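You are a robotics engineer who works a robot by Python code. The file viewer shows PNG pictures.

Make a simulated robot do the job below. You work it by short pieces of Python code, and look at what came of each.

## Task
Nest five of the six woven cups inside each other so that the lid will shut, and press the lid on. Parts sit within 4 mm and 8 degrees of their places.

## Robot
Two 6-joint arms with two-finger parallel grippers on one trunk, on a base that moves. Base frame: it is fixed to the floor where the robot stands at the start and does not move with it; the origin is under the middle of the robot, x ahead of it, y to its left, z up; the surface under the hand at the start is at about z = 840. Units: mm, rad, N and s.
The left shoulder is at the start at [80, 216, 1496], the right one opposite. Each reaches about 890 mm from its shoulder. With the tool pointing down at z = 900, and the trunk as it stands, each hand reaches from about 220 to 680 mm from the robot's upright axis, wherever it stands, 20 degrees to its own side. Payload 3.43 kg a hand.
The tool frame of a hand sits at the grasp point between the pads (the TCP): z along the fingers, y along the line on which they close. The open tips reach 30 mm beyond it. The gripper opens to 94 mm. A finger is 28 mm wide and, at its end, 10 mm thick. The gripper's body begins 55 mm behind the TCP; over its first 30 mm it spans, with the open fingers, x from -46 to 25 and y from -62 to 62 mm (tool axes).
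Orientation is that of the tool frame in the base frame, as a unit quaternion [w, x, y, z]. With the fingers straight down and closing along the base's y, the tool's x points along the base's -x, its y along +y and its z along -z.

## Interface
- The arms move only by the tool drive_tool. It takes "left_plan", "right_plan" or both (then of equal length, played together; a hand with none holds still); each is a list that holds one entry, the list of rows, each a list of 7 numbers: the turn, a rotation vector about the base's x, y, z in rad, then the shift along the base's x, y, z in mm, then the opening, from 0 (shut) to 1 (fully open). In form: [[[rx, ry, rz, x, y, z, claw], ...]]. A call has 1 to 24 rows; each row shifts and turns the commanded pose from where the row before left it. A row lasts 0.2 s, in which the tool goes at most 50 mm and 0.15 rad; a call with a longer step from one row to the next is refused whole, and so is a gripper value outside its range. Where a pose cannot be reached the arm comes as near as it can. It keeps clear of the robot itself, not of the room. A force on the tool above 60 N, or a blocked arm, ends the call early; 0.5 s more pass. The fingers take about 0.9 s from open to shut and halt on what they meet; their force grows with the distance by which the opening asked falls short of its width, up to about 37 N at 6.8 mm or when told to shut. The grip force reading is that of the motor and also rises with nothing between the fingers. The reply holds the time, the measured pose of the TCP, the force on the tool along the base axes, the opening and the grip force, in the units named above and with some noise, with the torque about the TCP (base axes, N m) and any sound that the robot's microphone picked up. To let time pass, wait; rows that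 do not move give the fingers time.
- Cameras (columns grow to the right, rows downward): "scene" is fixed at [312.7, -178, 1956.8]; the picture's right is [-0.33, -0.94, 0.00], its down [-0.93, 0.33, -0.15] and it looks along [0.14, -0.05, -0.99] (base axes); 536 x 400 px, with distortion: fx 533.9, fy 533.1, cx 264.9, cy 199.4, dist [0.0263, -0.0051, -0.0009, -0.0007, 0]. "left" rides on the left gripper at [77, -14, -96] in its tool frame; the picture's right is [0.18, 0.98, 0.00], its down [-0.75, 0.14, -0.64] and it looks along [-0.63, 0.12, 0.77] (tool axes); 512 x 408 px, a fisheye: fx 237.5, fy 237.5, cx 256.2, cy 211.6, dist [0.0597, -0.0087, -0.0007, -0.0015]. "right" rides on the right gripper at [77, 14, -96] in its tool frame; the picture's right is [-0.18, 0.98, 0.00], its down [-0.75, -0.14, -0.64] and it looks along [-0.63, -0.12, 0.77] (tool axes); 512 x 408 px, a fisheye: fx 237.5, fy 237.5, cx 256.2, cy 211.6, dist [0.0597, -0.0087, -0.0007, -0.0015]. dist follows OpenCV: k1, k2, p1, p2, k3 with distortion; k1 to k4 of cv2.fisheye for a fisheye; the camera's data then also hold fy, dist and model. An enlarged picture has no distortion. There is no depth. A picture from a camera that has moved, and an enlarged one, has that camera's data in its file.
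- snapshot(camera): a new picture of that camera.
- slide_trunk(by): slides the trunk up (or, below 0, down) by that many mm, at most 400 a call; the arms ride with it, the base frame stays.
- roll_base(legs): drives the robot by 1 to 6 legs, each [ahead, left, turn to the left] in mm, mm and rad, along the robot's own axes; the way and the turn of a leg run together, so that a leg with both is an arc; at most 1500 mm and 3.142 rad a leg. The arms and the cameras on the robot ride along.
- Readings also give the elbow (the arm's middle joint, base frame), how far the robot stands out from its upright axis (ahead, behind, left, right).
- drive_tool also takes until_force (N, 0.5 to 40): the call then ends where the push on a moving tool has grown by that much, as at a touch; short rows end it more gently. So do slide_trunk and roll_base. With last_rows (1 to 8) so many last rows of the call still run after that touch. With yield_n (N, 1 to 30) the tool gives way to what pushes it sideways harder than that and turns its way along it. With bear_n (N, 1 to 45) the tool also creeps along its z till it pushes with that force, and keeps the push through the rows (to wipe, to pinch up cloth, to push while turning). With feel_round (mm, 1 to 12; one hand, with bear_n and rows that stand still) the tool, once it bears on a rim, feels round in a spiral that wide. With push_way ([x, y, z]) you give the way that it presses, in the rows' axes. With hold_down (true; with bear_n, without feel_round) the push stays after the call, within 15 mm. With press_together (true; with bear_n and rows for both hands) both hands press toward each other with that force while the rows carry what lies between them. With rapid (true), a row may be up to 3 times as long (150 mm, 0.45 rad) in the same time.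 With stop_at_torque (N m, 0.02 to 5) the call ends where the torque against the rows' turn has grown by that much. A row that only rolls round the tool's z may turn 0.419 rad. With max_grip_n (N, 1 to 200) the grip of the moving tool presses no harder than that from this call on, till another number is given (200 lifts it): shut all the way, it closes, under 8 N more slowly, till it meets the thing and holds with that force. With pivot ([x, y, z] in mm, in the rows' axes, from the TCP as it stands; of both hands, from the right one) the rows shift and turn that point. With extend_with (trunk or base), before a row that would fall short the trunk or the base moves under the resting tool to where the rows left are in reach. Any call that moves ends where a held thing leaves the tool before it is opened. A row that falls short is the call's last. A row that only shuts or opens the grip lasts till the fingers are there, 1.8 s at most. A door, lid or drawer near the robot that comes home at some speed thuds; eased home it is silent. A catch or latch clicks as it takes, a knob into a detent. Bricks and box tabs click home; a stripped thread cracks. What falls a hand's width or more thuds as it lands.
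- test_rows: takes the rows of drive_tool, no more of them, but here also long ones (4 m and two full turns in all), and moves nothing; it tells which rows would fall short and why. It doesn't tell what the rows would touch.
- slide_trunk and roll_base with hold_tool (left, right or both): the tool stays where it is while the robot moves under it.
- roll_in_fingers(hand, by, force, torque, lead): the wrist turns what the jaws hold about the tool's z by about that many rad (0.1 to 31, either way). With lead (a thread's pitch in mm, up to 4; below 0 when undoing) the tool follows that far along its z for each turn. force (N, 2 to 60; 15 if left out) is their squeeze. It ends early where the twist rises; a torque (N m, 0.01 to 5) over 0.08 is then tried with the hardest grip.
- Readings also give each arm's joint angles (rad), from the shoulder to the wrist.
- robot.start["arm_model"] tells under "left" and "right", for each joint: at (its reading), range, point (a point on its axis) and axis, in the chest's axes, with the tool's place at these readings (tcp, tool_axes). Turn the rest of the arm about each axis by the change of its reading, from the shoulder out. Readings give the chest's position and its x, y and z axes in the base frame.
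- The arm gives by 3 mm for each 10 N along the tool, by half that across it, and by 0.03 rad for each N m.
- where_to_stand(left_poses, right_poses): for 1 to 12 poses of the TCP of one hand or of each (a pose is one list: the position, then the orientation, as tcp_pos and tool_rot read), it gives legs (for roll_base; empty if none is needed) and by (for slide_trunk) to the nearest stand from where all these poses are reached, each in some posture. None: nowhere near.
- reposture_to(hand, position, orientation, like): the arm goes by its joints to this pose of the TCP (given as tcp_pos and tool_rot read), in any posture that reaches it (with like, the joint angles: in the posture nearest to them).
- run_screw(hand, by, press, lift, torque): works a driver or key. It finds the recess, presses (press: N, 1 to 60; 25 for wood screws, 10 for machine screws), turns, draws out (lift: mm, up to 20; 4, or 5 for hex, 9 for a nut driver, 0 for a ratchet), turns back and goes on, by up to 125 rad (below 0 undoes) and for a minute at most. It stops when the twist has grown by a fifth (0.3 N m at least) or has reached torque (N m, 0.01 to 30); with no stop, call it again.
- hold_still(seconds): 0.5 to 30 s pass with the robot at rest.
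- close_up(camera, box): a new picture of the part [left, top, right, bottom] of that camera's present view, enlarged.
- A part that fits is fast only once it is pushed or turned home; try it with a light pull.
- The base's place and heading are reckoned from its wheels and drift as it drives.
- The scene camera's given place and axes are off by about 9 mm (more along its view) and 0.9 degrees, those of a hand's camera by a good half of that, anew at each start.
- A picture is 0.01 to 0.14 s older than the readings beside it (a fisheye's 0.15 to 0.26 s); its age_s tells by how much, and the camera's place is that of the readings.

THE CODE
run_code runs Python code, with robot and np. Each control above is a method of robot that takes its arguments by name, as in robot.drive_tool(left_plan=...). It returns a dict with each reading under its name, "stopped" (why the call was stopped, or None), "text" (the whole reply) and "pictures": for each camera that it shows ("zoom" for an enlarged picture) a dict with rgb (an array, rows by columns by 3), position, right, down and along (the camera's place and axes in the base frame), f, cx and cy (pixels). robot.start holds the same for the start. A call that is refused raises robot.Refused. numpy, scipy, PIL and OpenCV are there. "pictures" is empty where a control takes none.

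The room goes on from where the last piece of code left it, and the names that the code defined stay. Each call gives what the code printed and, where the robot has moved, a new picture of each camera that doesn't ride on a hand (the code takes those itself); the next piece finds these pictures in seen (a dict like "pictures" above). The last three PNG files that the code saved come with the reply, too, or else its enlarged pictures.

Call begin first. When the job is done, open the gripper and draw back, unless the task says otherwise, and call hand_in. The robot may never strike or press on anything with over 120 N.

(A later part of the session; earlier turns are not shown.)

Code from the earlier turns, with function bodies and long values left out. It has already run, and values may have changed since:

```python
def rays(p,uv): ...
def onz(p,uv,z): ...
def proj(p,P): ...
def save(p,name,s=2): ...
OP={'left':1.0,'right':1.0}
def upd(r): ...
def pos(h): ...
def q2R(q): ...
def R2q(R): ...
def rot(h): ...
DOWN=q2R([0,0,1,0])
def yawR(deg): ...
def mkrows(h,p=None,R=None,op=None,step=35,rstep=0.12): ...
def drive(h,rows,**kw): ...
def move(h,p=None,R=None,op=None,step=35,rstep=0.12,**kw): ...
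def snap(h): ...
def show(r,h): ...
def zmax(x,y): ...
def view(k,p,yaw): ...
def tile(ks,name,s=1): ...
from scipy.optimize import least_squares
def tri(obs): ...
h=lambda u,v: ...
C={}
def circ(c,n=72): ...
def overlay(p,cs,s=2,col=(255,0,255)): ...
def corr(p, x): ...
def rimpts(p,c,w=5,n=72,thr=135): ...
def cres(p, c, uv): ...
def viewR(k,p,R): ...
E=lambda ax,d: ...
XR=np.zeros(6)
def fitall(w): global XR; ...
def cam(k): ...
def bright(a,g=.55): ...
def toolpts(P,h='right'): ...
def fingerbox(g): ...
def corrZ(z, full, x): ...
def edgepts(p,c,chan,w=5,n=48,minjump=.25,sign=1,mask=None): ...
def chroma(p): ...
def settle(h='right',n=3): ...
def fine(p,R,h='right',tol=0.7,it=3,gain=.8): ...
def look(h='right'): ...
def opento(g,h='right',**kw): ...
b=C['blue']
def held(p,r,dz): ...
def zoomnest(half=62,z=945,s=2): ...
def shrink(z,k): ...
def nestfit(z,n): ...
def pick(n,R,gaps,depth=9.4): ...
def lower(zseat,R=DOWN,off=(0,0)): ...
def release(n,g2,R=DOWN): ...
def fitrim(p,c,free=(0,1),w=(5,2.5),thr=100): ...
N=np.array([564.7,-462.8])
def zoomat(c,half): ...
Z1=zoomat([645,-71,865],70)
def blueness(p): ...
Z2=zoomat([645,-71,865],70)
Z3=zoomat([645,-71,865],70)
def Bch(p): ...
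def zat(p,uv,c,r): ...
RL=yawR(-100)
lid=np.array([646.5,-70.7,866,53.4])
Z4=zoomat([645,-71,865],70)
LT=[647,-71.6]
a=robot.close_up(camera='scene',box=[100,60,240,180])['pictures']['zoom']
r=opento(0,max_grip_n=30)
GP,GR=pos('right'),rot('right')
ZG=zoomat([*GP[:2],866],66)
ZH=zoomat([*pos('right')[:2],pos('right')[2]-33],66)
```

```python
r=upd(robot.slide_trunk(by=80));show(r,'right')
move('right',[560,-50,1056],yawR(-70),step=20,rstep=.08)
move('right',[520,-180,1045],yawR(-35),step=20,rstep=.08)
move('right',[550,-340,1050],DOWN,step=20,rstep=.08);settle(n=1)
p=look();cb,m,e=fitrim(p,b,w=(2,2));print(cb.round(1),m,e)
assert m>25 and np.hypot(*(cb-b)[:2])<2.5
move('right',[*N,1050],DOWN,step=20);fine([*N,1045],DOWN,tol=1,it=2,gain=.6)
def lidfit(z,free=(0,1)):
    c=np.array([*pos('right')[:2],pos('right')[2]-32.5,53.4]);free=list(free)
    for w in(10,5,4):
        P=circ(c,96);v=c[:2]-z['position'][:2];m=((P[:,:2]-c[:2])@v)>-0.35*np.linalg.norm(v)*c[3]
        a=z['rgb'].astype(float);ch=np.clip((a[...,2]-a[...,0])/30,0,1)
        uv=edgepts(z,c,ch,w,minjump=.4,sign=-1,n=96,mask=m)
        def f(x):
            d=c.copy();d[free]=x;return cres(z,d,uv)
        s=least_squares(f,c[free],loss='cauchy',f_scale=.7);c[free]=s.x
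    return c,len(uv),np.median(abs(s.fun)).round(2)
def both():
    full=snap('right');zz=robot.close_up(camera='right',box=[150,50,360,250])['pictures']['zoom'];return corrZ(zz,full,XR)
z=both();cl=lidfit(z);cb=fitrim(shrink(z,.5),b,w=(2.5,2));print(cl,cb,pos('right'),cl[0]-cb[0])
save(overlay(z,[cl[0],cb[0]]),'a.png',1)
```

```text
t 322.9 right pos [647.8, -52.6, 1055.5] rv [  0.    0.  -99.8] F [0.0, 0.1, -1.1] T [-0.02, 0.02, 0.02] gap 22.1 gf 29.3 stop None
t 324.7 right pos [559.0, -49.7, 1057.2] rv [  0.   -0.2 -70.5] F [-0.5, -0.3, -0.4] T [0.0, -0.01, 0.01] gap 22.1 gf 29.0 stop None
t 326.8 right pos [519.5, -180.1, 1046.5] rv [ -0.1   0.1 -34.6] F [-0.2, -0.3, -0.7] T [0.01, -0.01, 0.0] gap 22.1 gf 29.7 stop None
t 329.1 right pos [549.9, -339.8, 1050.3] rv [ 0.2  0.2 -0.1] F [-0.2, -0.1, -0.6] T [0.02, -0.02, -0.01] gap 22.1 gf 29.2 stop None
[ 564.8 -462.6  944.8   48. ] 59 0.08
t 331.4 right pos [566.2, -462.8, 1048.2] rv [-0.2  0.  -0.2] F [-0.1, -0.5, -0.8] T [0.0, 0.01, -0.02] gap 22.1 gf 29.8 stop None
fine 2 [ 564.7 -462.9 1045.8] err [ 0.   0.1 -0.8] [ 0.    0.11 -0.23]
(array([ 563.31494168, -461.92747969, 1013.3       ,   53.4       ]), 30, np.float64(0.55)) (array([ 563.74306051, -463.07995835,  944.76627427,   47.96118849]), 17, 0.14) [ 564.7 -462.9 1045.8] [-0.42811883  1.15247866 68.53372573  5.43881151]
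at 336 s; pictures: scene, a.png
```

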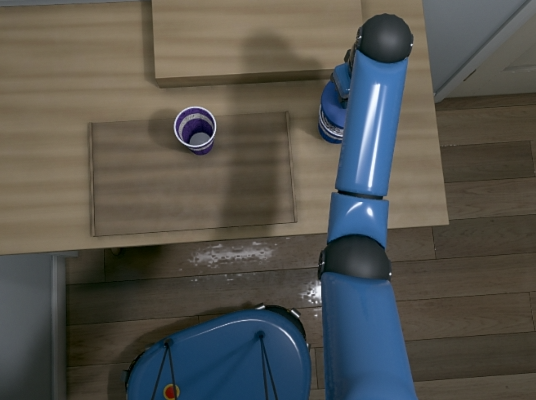

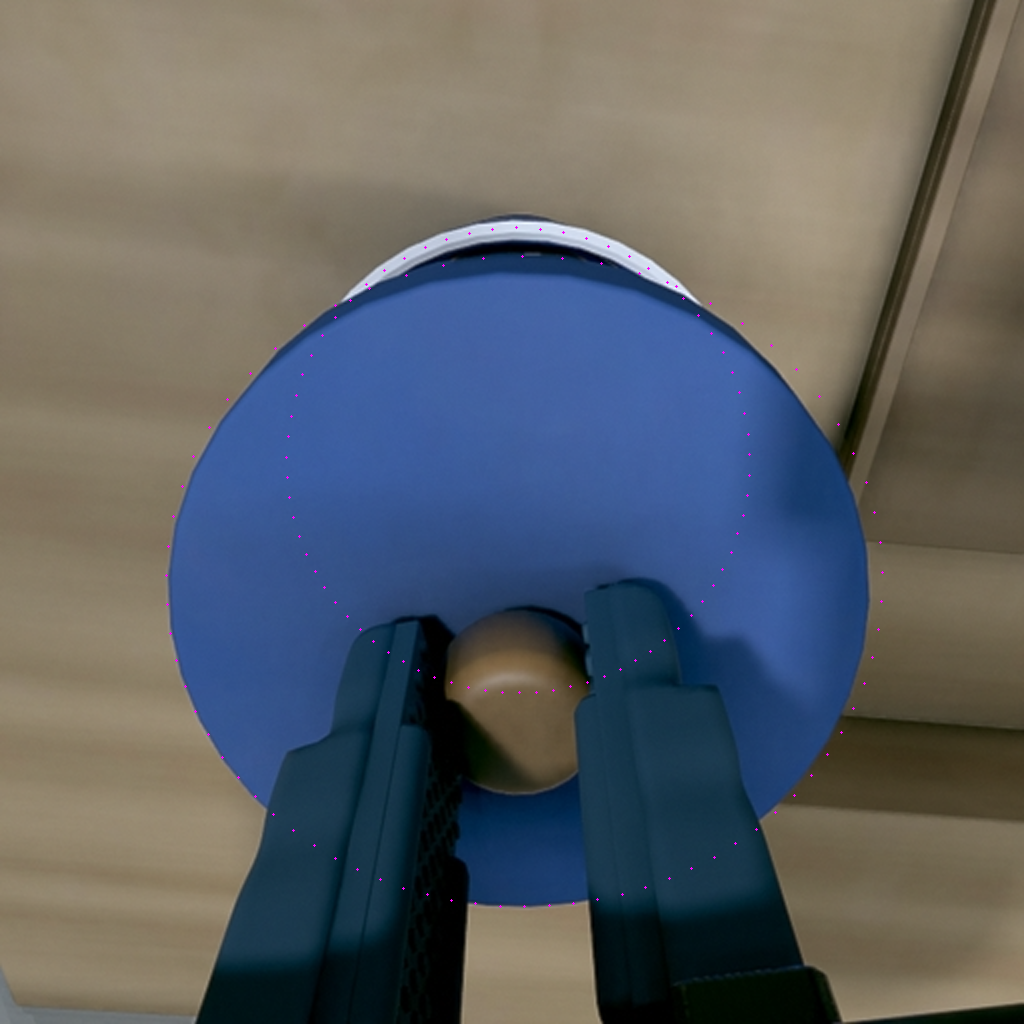

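```python
def topedge(z,c,w):
    a=z['rgb'].astype(float);P=circ(c,96);v=c[:2]-z['position'][:2];cs=((P[:,:2]-c[:2])@v)/np.linalg.norm(v)/c[3]
    lim=-c[3]/np.linalg.norm(v)
    ch=np.clip((a[...,2]-a[...,0])/40,0,1)
    far=edgepts(z,c,ch,w,minjump=.5,sign=-1,n=96,mask=cs>lim+.15)
    near=edgepts(z,c,np.log(a[...,2]+5),w,minjump=.2,sign=-1,n=96,mask=cs<-.93)
    return np.vstack([far,near])
Zs=[Z1,Z2,Z3,Z4];L0=np.array([646.8,-71,866,52.7]);offs=np.zeros((4,3))
for w in(8,4,3):
    O=[topedge(zz,L0+[*offs[i],0],w) for i,zz in enumerate(Zs)]
    def f(x):
        o=x[4:].reshape(4,3)
        return np.concatenate([cres(zz,x[:4]+[*o[i],0],O[i]) for i,zz in enumerate(Zs)]+[(o/[.9,.9,.6]).ravel()*.7])
    s=least_squares(f,np.r_[L0,offs.ravel()],loss='cauchy',f_scale=1);L0=s.x[:4];offs=s.x[4:].reshape(4,3)
print(L0.round(2),offs.round(1),[len(o) for o in O],np.median(abs(s.fun)))
def lidfit(z,tcp,r,free=(0,1,2)):
    c=np.array([*tcp[:2],tcp[2]-33,r]);free=list(free)
    for w in(9,4,3):
        uv=topedge(z,c,w)
        def f(x):
            d=c.copy();d[free]=x;return cres(z,d,uv)
        s=least_squares(f,c[free],loss='cauchy',f_scale=.7);c[free]=s.x
    return c,len(uv),np.median(abs(s.fun)).round(2)
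cg=lidfit(ZG,GP,L0[3]);print('on tray',cg,cg[0][:3]-GP)
cl=lidfit(z,pos('right'),L0[3]);print('now',cl,cl[0][:3]-pos('right'),cl[0]-cb[0])
save(overlay(z,[cl[0],cb[0]]),'a.png',1)
```

```text
[645.62 -71.06 865.33  53.22] [[ 2.5  0.   0.2]
 [ 1.3 -0.  -0.5]
 [-1.5  0.7  0.1]
 [-0.7 -0.7  0.1]] [78, 51, 48, 73] 0.24792075633836808
on tray (array([648.35566548, -71.8269401 , 864.80934152,  53.22219604]), 53, np.float64(0.26)) [  1.80566548  -0.4269401  -33.74065848]
now (array([ 564.95940604, -463.03948507, 1011.5529218 ,   53.22219604]), 55, np.float64(0.23)) [  0.25940604  -0.13948507 -34.2470782 ] [1.21634553e+00 4.04732879e-02 6.67866475e+01 5.26100754e+00]
at 336 s; pictures: a.png
```

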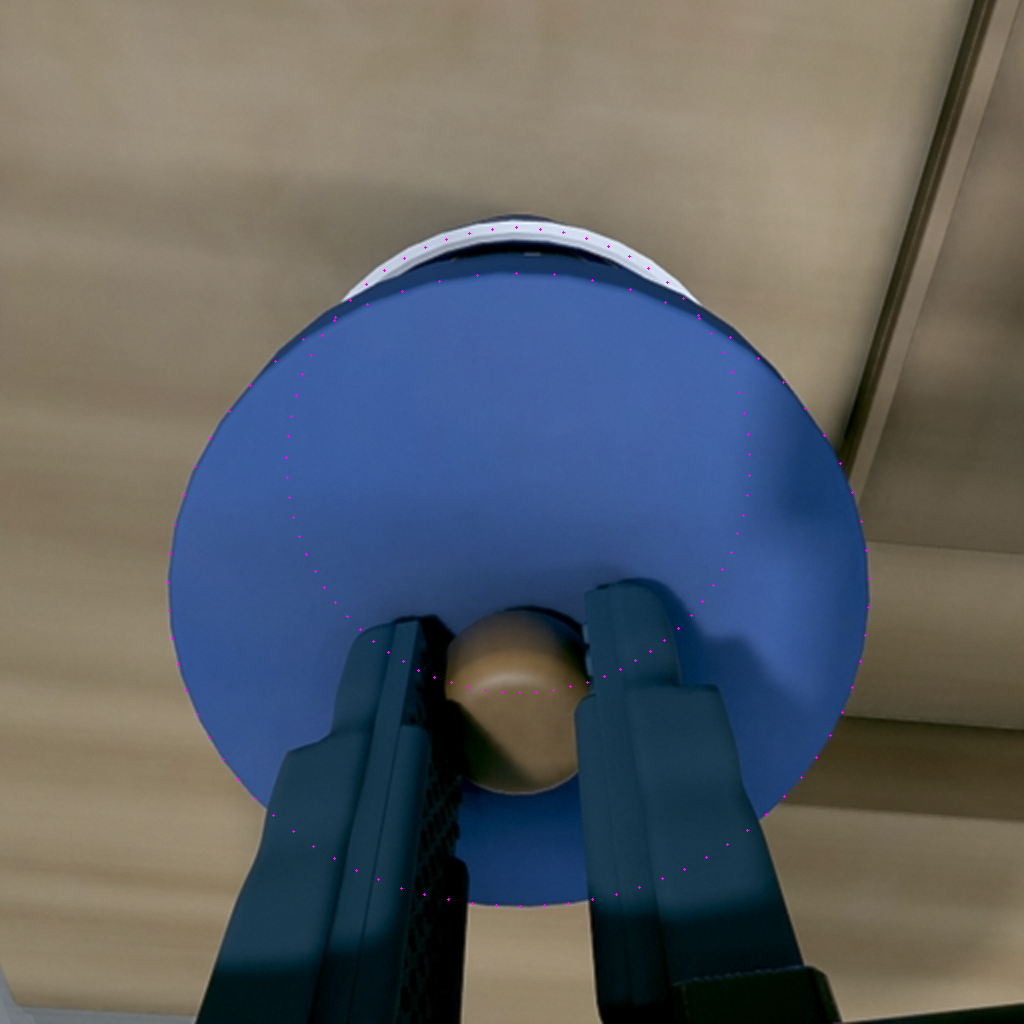

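```python
NL=np.array([564.1,-463.0])
r=move('right',[*NL,1000],DOWN,step=8,until_force=3)
fine([*NL,998],DOWN,tol=.7,it=4,gain=.6)
r=drive('right',[[0,0,0,0,0,-1.0,0]]*20,until_force=3);show(upd(robot.hold_still(seconds=1)),'right')
z=both();save(z,'a.png')
```

```text
t 337.8 right pos [563.7, -462.9, 1000.3] rv [ 0.   0.  -0.3] F [0.3, -0.3, -0.2] T [0.0, 0.0, 0.04] gap 22.1 gf 29.0 stop None
fine 4 [ 565.  -463.1  999. ] err [-0.9  0.1 -1. ] [-0.11 -0.   -0.11]
t 346.7 right pos [564.6, -463.5, 991.7] rv [0.1 0.  0.1] F [-0.2, 0.3, 0.0] T [-0.01, -0.02, -0.01] gap 22.1 gf 29.1 stop stopped in row 8 (right hand): the force on the tool changed by as much as was asked; the commanded pose now lies on the row's line, as far along as the tool got
  >> stopped in row 8 (right hand): the force on the tool changed by as much as was asked; the commanded pose now lies on the row's line, as far along as the tool got
t 347.7 right pos [564.3, -463.3, 992.5] rv [0.1 0.  0.1] F [0.8, -0.2, -1.8] T [0.02, 0.02, 0.0] gap 22.1 gf 28.8 stop None
at 348 s; pictures: scene, a.png
```

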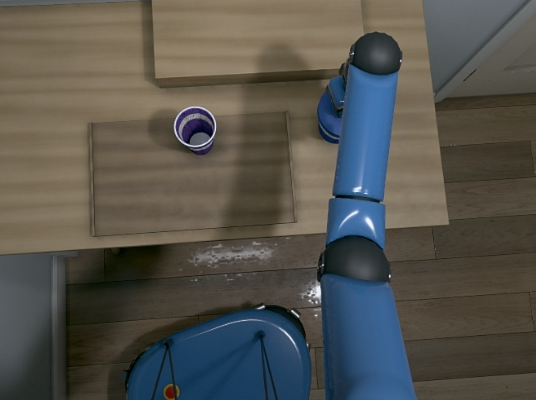

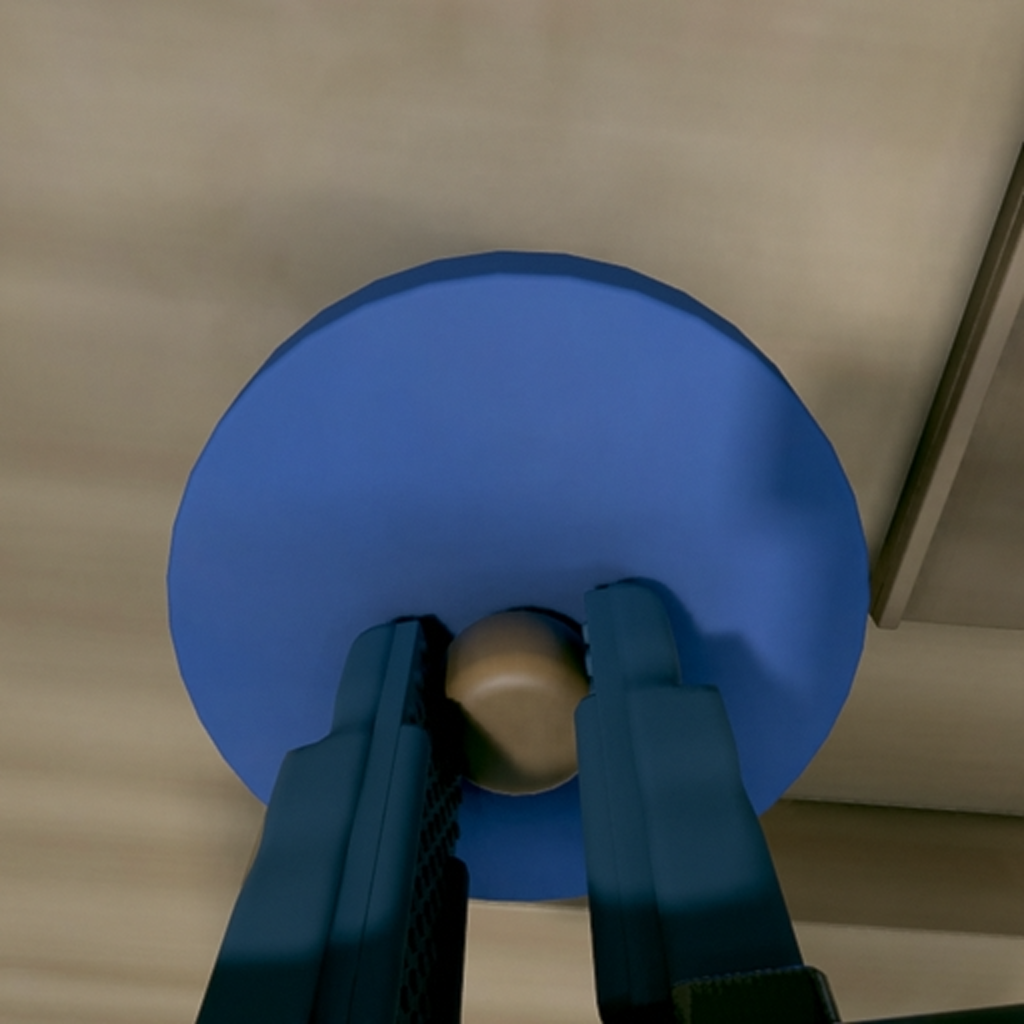

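```python
cl=lidfit(z,pos('right'),L0[3]);print(cl,cl[0][:3]-pos('right'))
print(pos('left'))
for yw,pt,T in[(-73,50,[470,-120,955]),(-73,40,[470,-120,960]),(-80,40,[500,-60,960])]:
    Rv=E('z',yw)*E('y',-pt)*DOWN
    r1=mkrows('left',[520,150,1030],E('z',yw/2)*E('y',-pt/2)*DOWN,step=1e4,rstep=10)
    rv=(Rv*(E('z',yw/2)*E('y',-pt/2)*DOWN).inv()).as_rotvec();d=np.array(T)-[520,150,1030]
    print(robot.test_rows(left_plan=[[[float(x) for x in r1[0]],[*map(float,rv),*map(float,d),1.0]]])['text'])
```

```text
(array([ 565.52054588, -463.59381725,  958.12049862,   53.22219604]), 55, np.float64(0.53)) [  1.22054588  -0.29381725 -34.37950138]
[ 578.7  341.8 1095.4]
every row is in reach
every row is in reach
every row is in reach
at 348 s; pictures: scene
```

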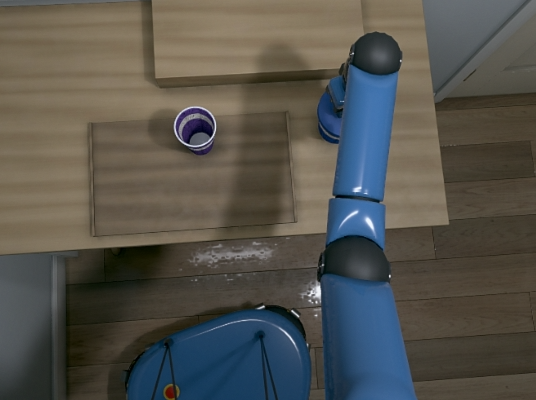

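```python
yw,pt=-72,50
move('left',[540,220,1060],E('z',-15)*E('y',-15)*DOWN)
move('left',[480,60,1010],E('z',yw)*E('y',-pt)*DOWN,step=25,rstep=.09)
move('left',[465,-120,955],E('z',yw)*E('y',-pt)*DOWN,step=20)
r=upd(robot.hold_still(seconds=.6));show(r,'right')
def side(half=75):
    f=snap('left');uv=proj(f,[564.4,-463,925])[0];s_=half*237.5/np.linalg.norm(np.array([564,-463,925])-f['position'])
    zz=robot.close_up(camera='left',box=[int(uv[0]-s_*1.2),int(uv[1]-s_*1.2),int(uv[0]+s_*1.2),int(uv[1]+s_*1.2)])['pictures']['zoom'];return f,zz
f,zs=side();save(f['rgb'][::-1,::-1],'a.png');save(bright(zs['rgb'][::-1,::-1],.75),'b.png')
```

```text
t 349.1 left pos [537.7, 219.2, 1059.5] rv [ -2.  -15.1 -14.9] F [0.1, 0.8, -0.2] T [-0.01, 0.0, 0.0] gap 94.2 gf 0.2 stop None
t 352.1 left pos [482.5, 61.4, 1010.2] rv [-31.1 -43.  -67.3] F [-0.8, 0.2, -0.1] T [0.0, 0.02, -0.01] gap 94.2 gf 0.0 stop None
t 354.6 left pos [463.6, -118.1, 954.7] rv [-31.6 -42.9 -67. ] F [0.7, -0.6, 0.8] T [-0.01, -0.03, 0.0] gap 94.2 gf 0.1 stop None
t 355.2 right pos [564.2, -463.5, 992.4] rv [0.1 0.  0.1] F [0.1, 0.1, 0.1] T [0.0, 0.02, -0.05] gap 22.1 gf 29.4 stop None
at 355 s; pictures: scene, a.png, b.png
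```

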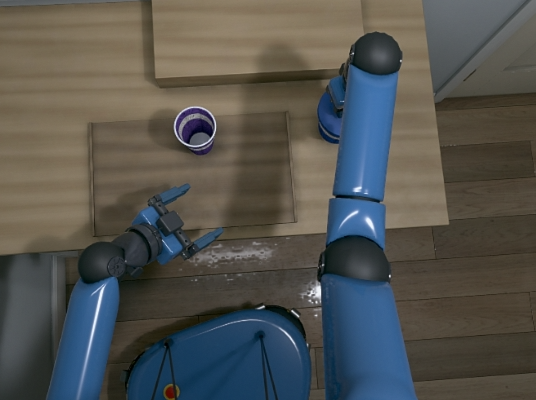

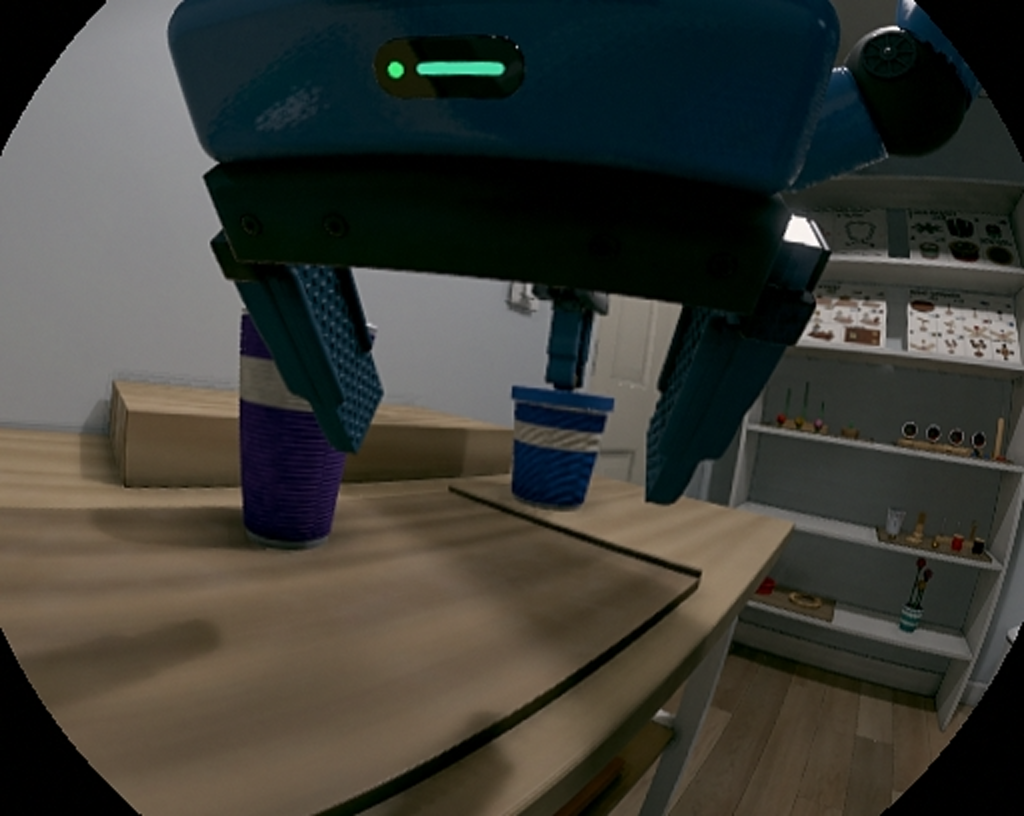

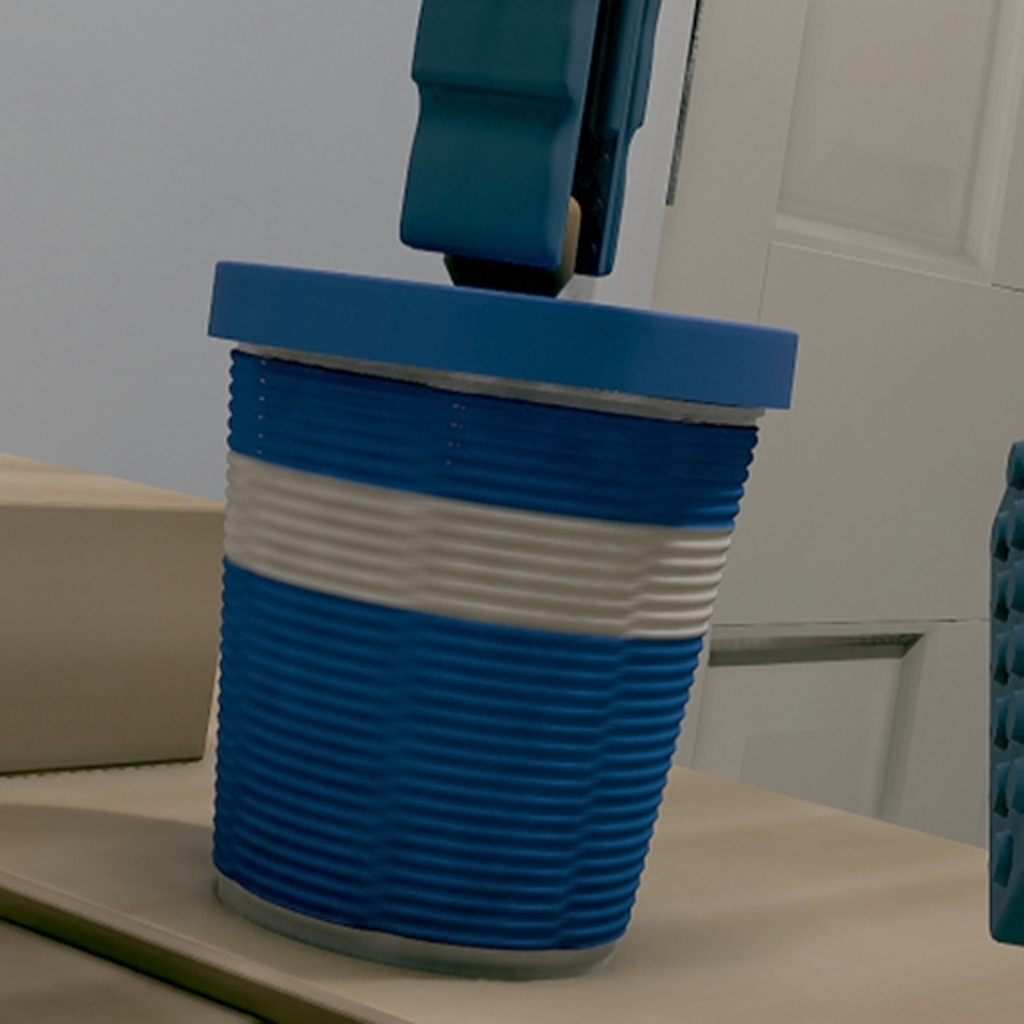

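```python
r=drive('right',[[0,0,0,0,0,0,0]]*10,bear_n=12,max_grip_n=200)
f,zs1=side();save(bright(zs1['rgb'][::-1,::-1],.75),'b.png')
```

```text
t 357.4 right pos [564.0, -461.5, 983.3] rv [-0.1 -0.1  0.2] F [-2.1, 1.3, 11.5] T [0.01, 0.04, -0.03] gap 22.3 gf 35.8 stop None
  >> heard: snap
at 357 s; pictures: scene, b.png
```

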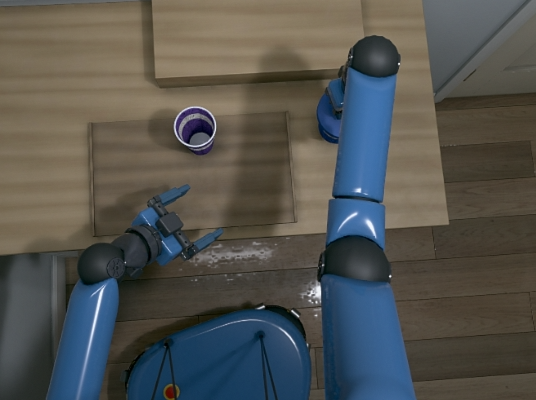

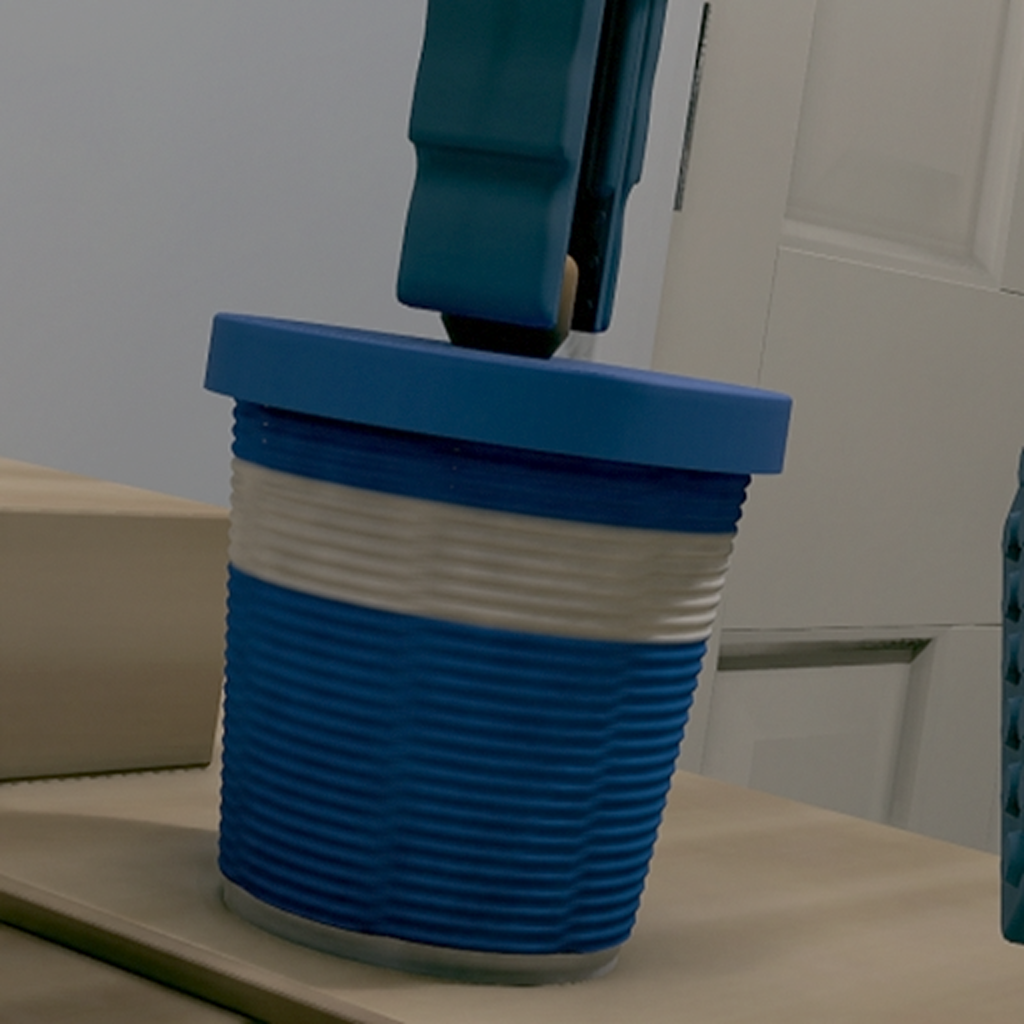

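```python
r=drive('right',[[0,0,0,0,0,0,0]]*10,bear_n=24)
f,zs2=side();save(bright(zs2['rgb'][::-1,::-1],.75),'a.png')
show(upd(robot.hold_still(seconds=.6)),'right')
```

```text
t 359.6 right pos [563.9, -461.4, 983.2] rv [-0.2 -0.2  0.2] F [-3.9, 0.4, 23.6] T [0.07, 0.11, -0.01] gap 22.3 gf 36.4 stop None
t 360.2 right pos [563.9, -461.4, 983.2] rv [-0.2 -0.2  0.2] F [-4.1, 0.5, 23.5] T [0.1, 0.13, -0.04] gap 22.3 gf 36.1 stop None
at 360 s; pictures: scene, a.png
```

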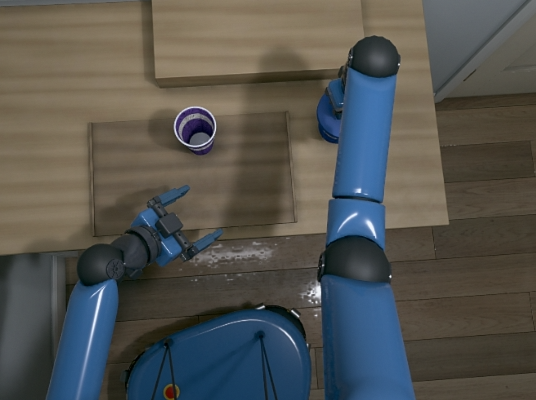

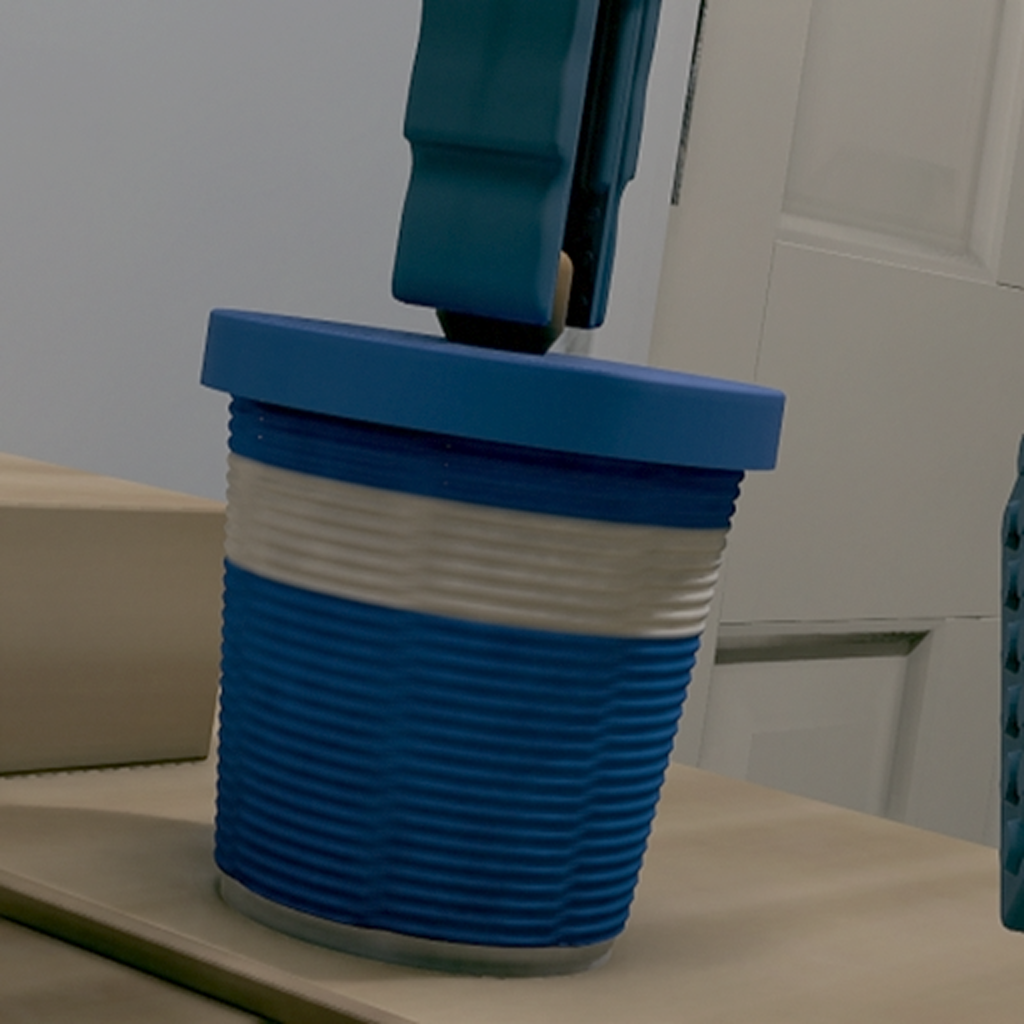

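```python
for i in range(5):
    Fz=upd(robot.hold_still(seconds=.5))['right_wrist_force'][2]
    if Fz<4:break
    drive('right',[[0,0,0,0,0,min(3,(Fz-2)*.25),0]])
opento(30);opento(70)
drive('right',[[0,0,0,0,0,10,OP['right']]]*6)
move('right',[560,-463,1060],DOWN,op=1.0);settle(n=1)
z=zoomat([564.4,-463,949],70)
c=np.array([564.4,-463,949,L0[3]])
for w in(9,4,3):
    uv=topedge(z,c,w);s=least_squares(lambda x:cres(z,np.r_[x,L0[3]],uv),c[:3],loss='cauchy',f_scale=.7);c[:3]=s.x
print('lid top',c.round(1),len(uv))
save(overlay(z,[c]),'a.png',1)
f,zs3=side();save(bright(zs3['rgb'][::-1,::-1],.75),'b.png')
```

```text
t 361.4 right pos [563.8, -461.4, 983.3] rv [-0.1 -0.5  0.2] F [-1.0, 0.6, 16.9] T [0.06, 0.08, 0.0] gap 22.3 gf 36.5 stop None
t 362.3 right pos [564.0, -461.5, 983.3] rv [-0.1 -0.3  0.1] F [-2.1, 0.9, 13.2] T [-0.02, 0.01, -0.02] gap 22.1 gf 36.7 stop None
t 363.3 right pos [563.9, -461.5, 983.3] rv [-0.1 -0.3  0.1] F [-1.2, 1.4, 9.6] T [-0.03, -0.02, 0.01] gap 22.0 gf 36.9 stop None
t 364.2 right pos [564.0, -461.7, 983.6] rv [ 0.  -0.2  0.2] F [-0.5, 1.8, 3.8] T [0.02, 0.1, -0.02] gap 21.8 gf 36.5 stop None
t 365.9 right pos [564.5, -463.4, 982.7] rv [-0.1  0.   0.2] F [0.4, -0.5, 0.6] T [0.01, 0.0, -0.01] gap 30.1 gf 0.1 stop None
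t 366.7 right pos [564.6, -463.4, 982.5] rv [-0.1  0.1  0.2] F [0.7, -0.6, -0.1] T [0.01, 0.0, 0.0] gap 70.2 gf 0.0 stop None
t 368.3 right pos [564.9, -463.7, 1039.9] rv [-0.1  0.1  0.2] F [0.4, 0.0, 0.6] T [0.0, 0.0, -0.01] gap 70.2 gf 0.0 stop None
t 369.1 right pos [559.1, -463.0, 1060.9] rv [ 0.   0.1 -0.2] F [0.2, 0.4, -0.5] T [-0.02, -0.02, 0.0] gap 94.0 gf 0.1 stop None
lid top [ 566.  -462.5  948.8   53.2] 76
at 370 s; pictures: scene, a.png, b.png
```

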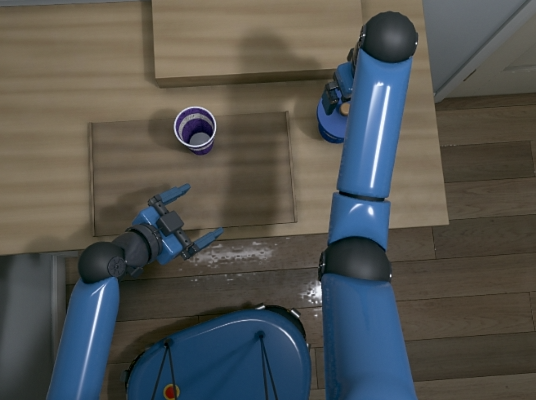

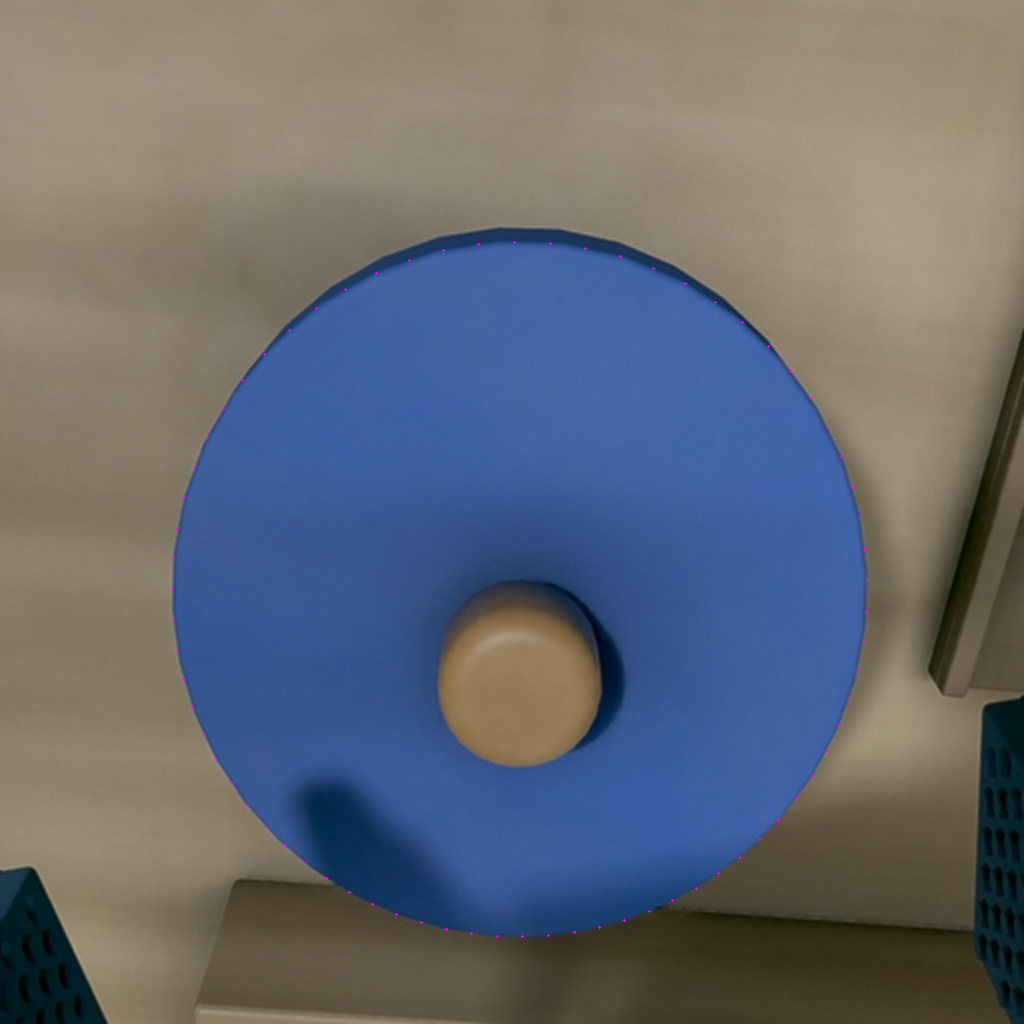

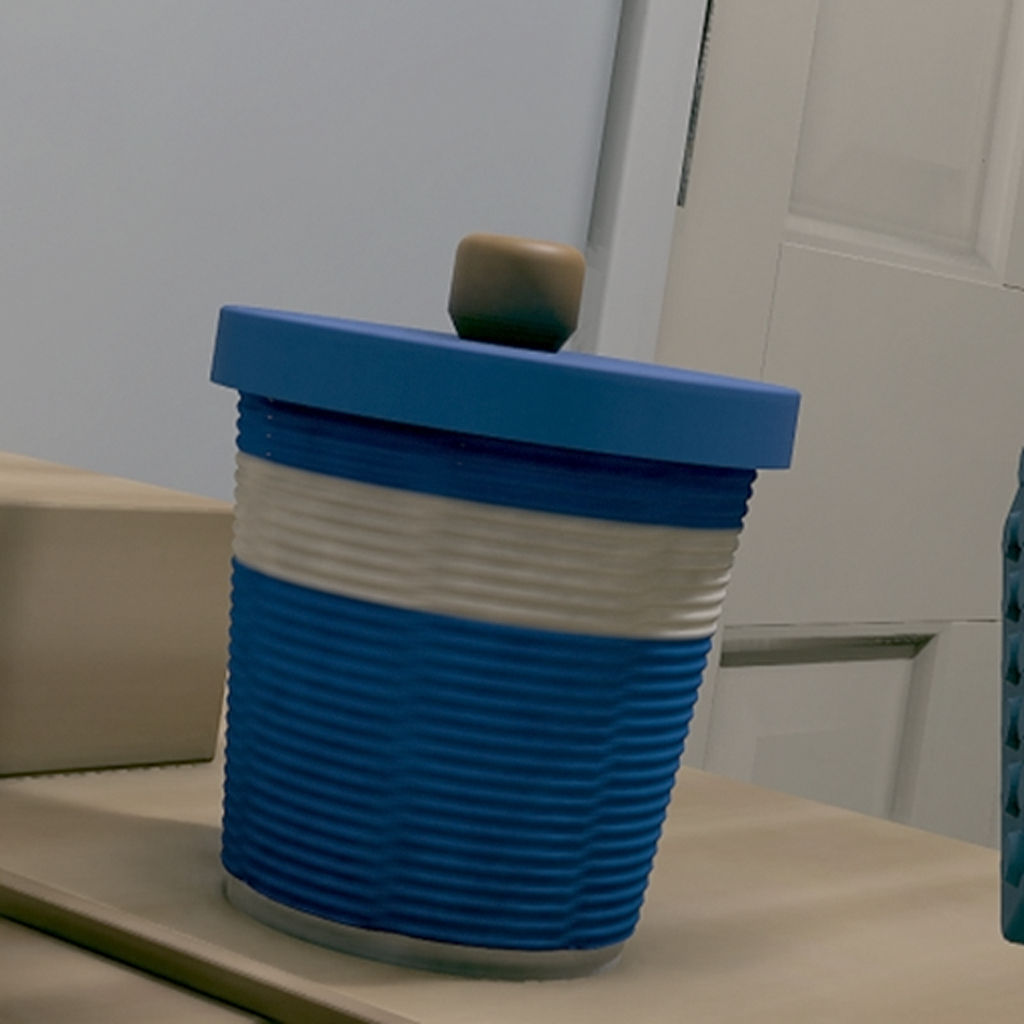

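```python
move('left',[470,40,1020],step=25)
move('left',[520,250,1060],DOWN,step=25,rstep=.09)
move('right',[480,-520,1060],DOWN);move('right',[400,-500,1040],DOWN)
upd(robot.hold_still(seconds=2))
p=look();print('purple',fitrim(p,C['purple'],w=(3,2)),C['purple'].round(1))
save(robot.close_up(camera='scene',box=[70,70,390,250])['pictures']['zoom'],'a.png');save(p['rgb'][::-1,::-1],'b.png')
```

```text
t 371.4 left pos [469.9, 40.4, 1020.2] rv [-31.6 -43.  -67.1] F [0.2, -0.2, -0.2] T [0.01, -0.02, 0.0] gap 94.2 gf 0.0 stop None
t 375.4 left pos [516.9, 244.6, 1057.8] rv [-0.3 -0.8 -1.4] F [0.3, -0.2, 0.2] T [0.0, -0.01, 0.0] gap 94.2 gf 0.0 stop None
  >> left hand out of reach, approached as far as the arm can: row 17 (row 17: joint 5 at its end (1 is at the shoulder); short by 4.0 mm and 0.035 rad)
t 376.5 right pos [478.2, -518.8, 1058.7] rv [-0.1 -0.6 -0.2] F [0.0, -0.8, -0.1] T [-0.02, 0.03, 0.04] gap 94.0 gf 0.1 stop None
t 377.7 right pos [401.8, -498.9, 1040.1] rv [0.  0.1 0.2] F [0.1, 0.0, -0.1] T [0.01, 0.0, -0.02] gap 94.0 gf 0.1 stop None
purple (array([ 622.86392966, -175.86997913,  977.92926457,   38.03404568]), 72, 0.1) [ 621.6 -177.4  977.9   38. ]
at 380 s; pictures: scene, a.png, b.png
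```

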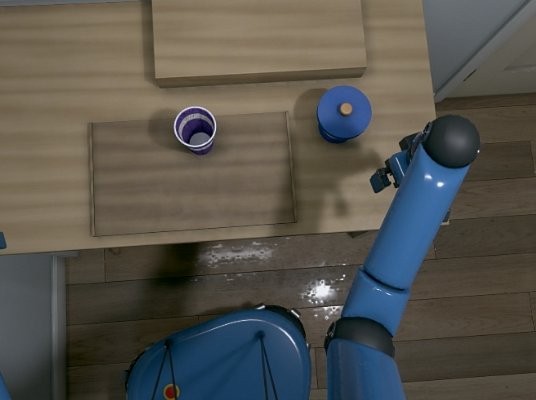

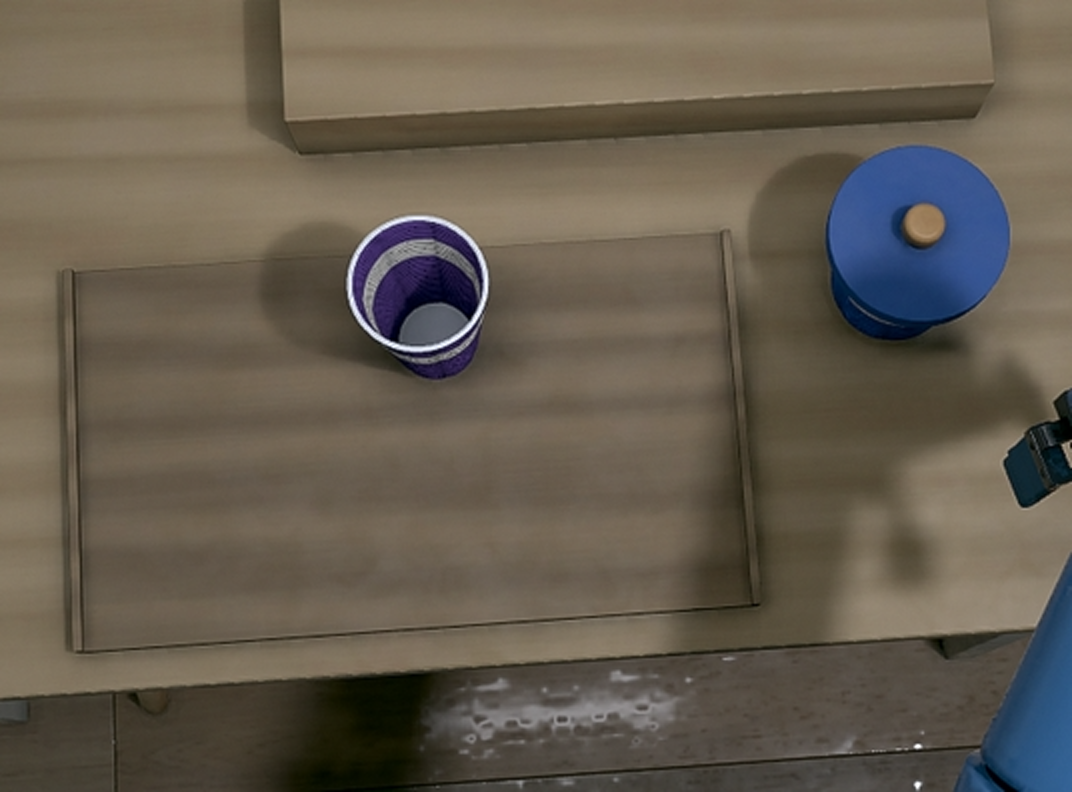

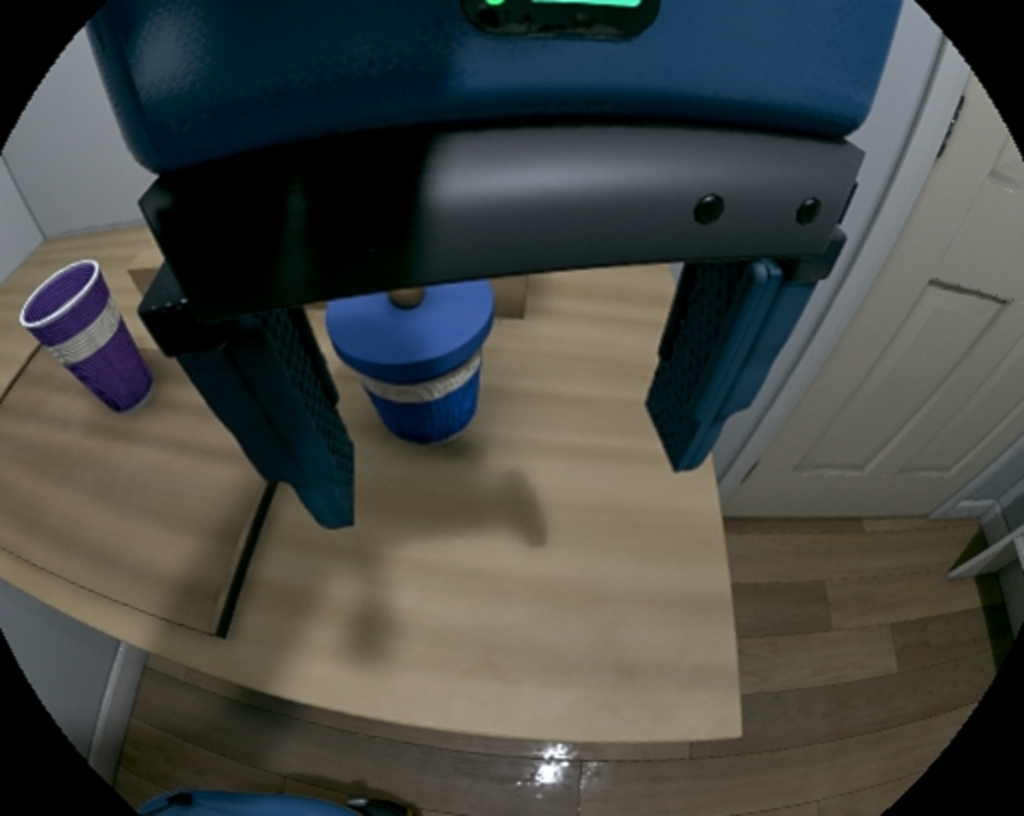

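Request:
hand_in()

```text
Handed in.
```

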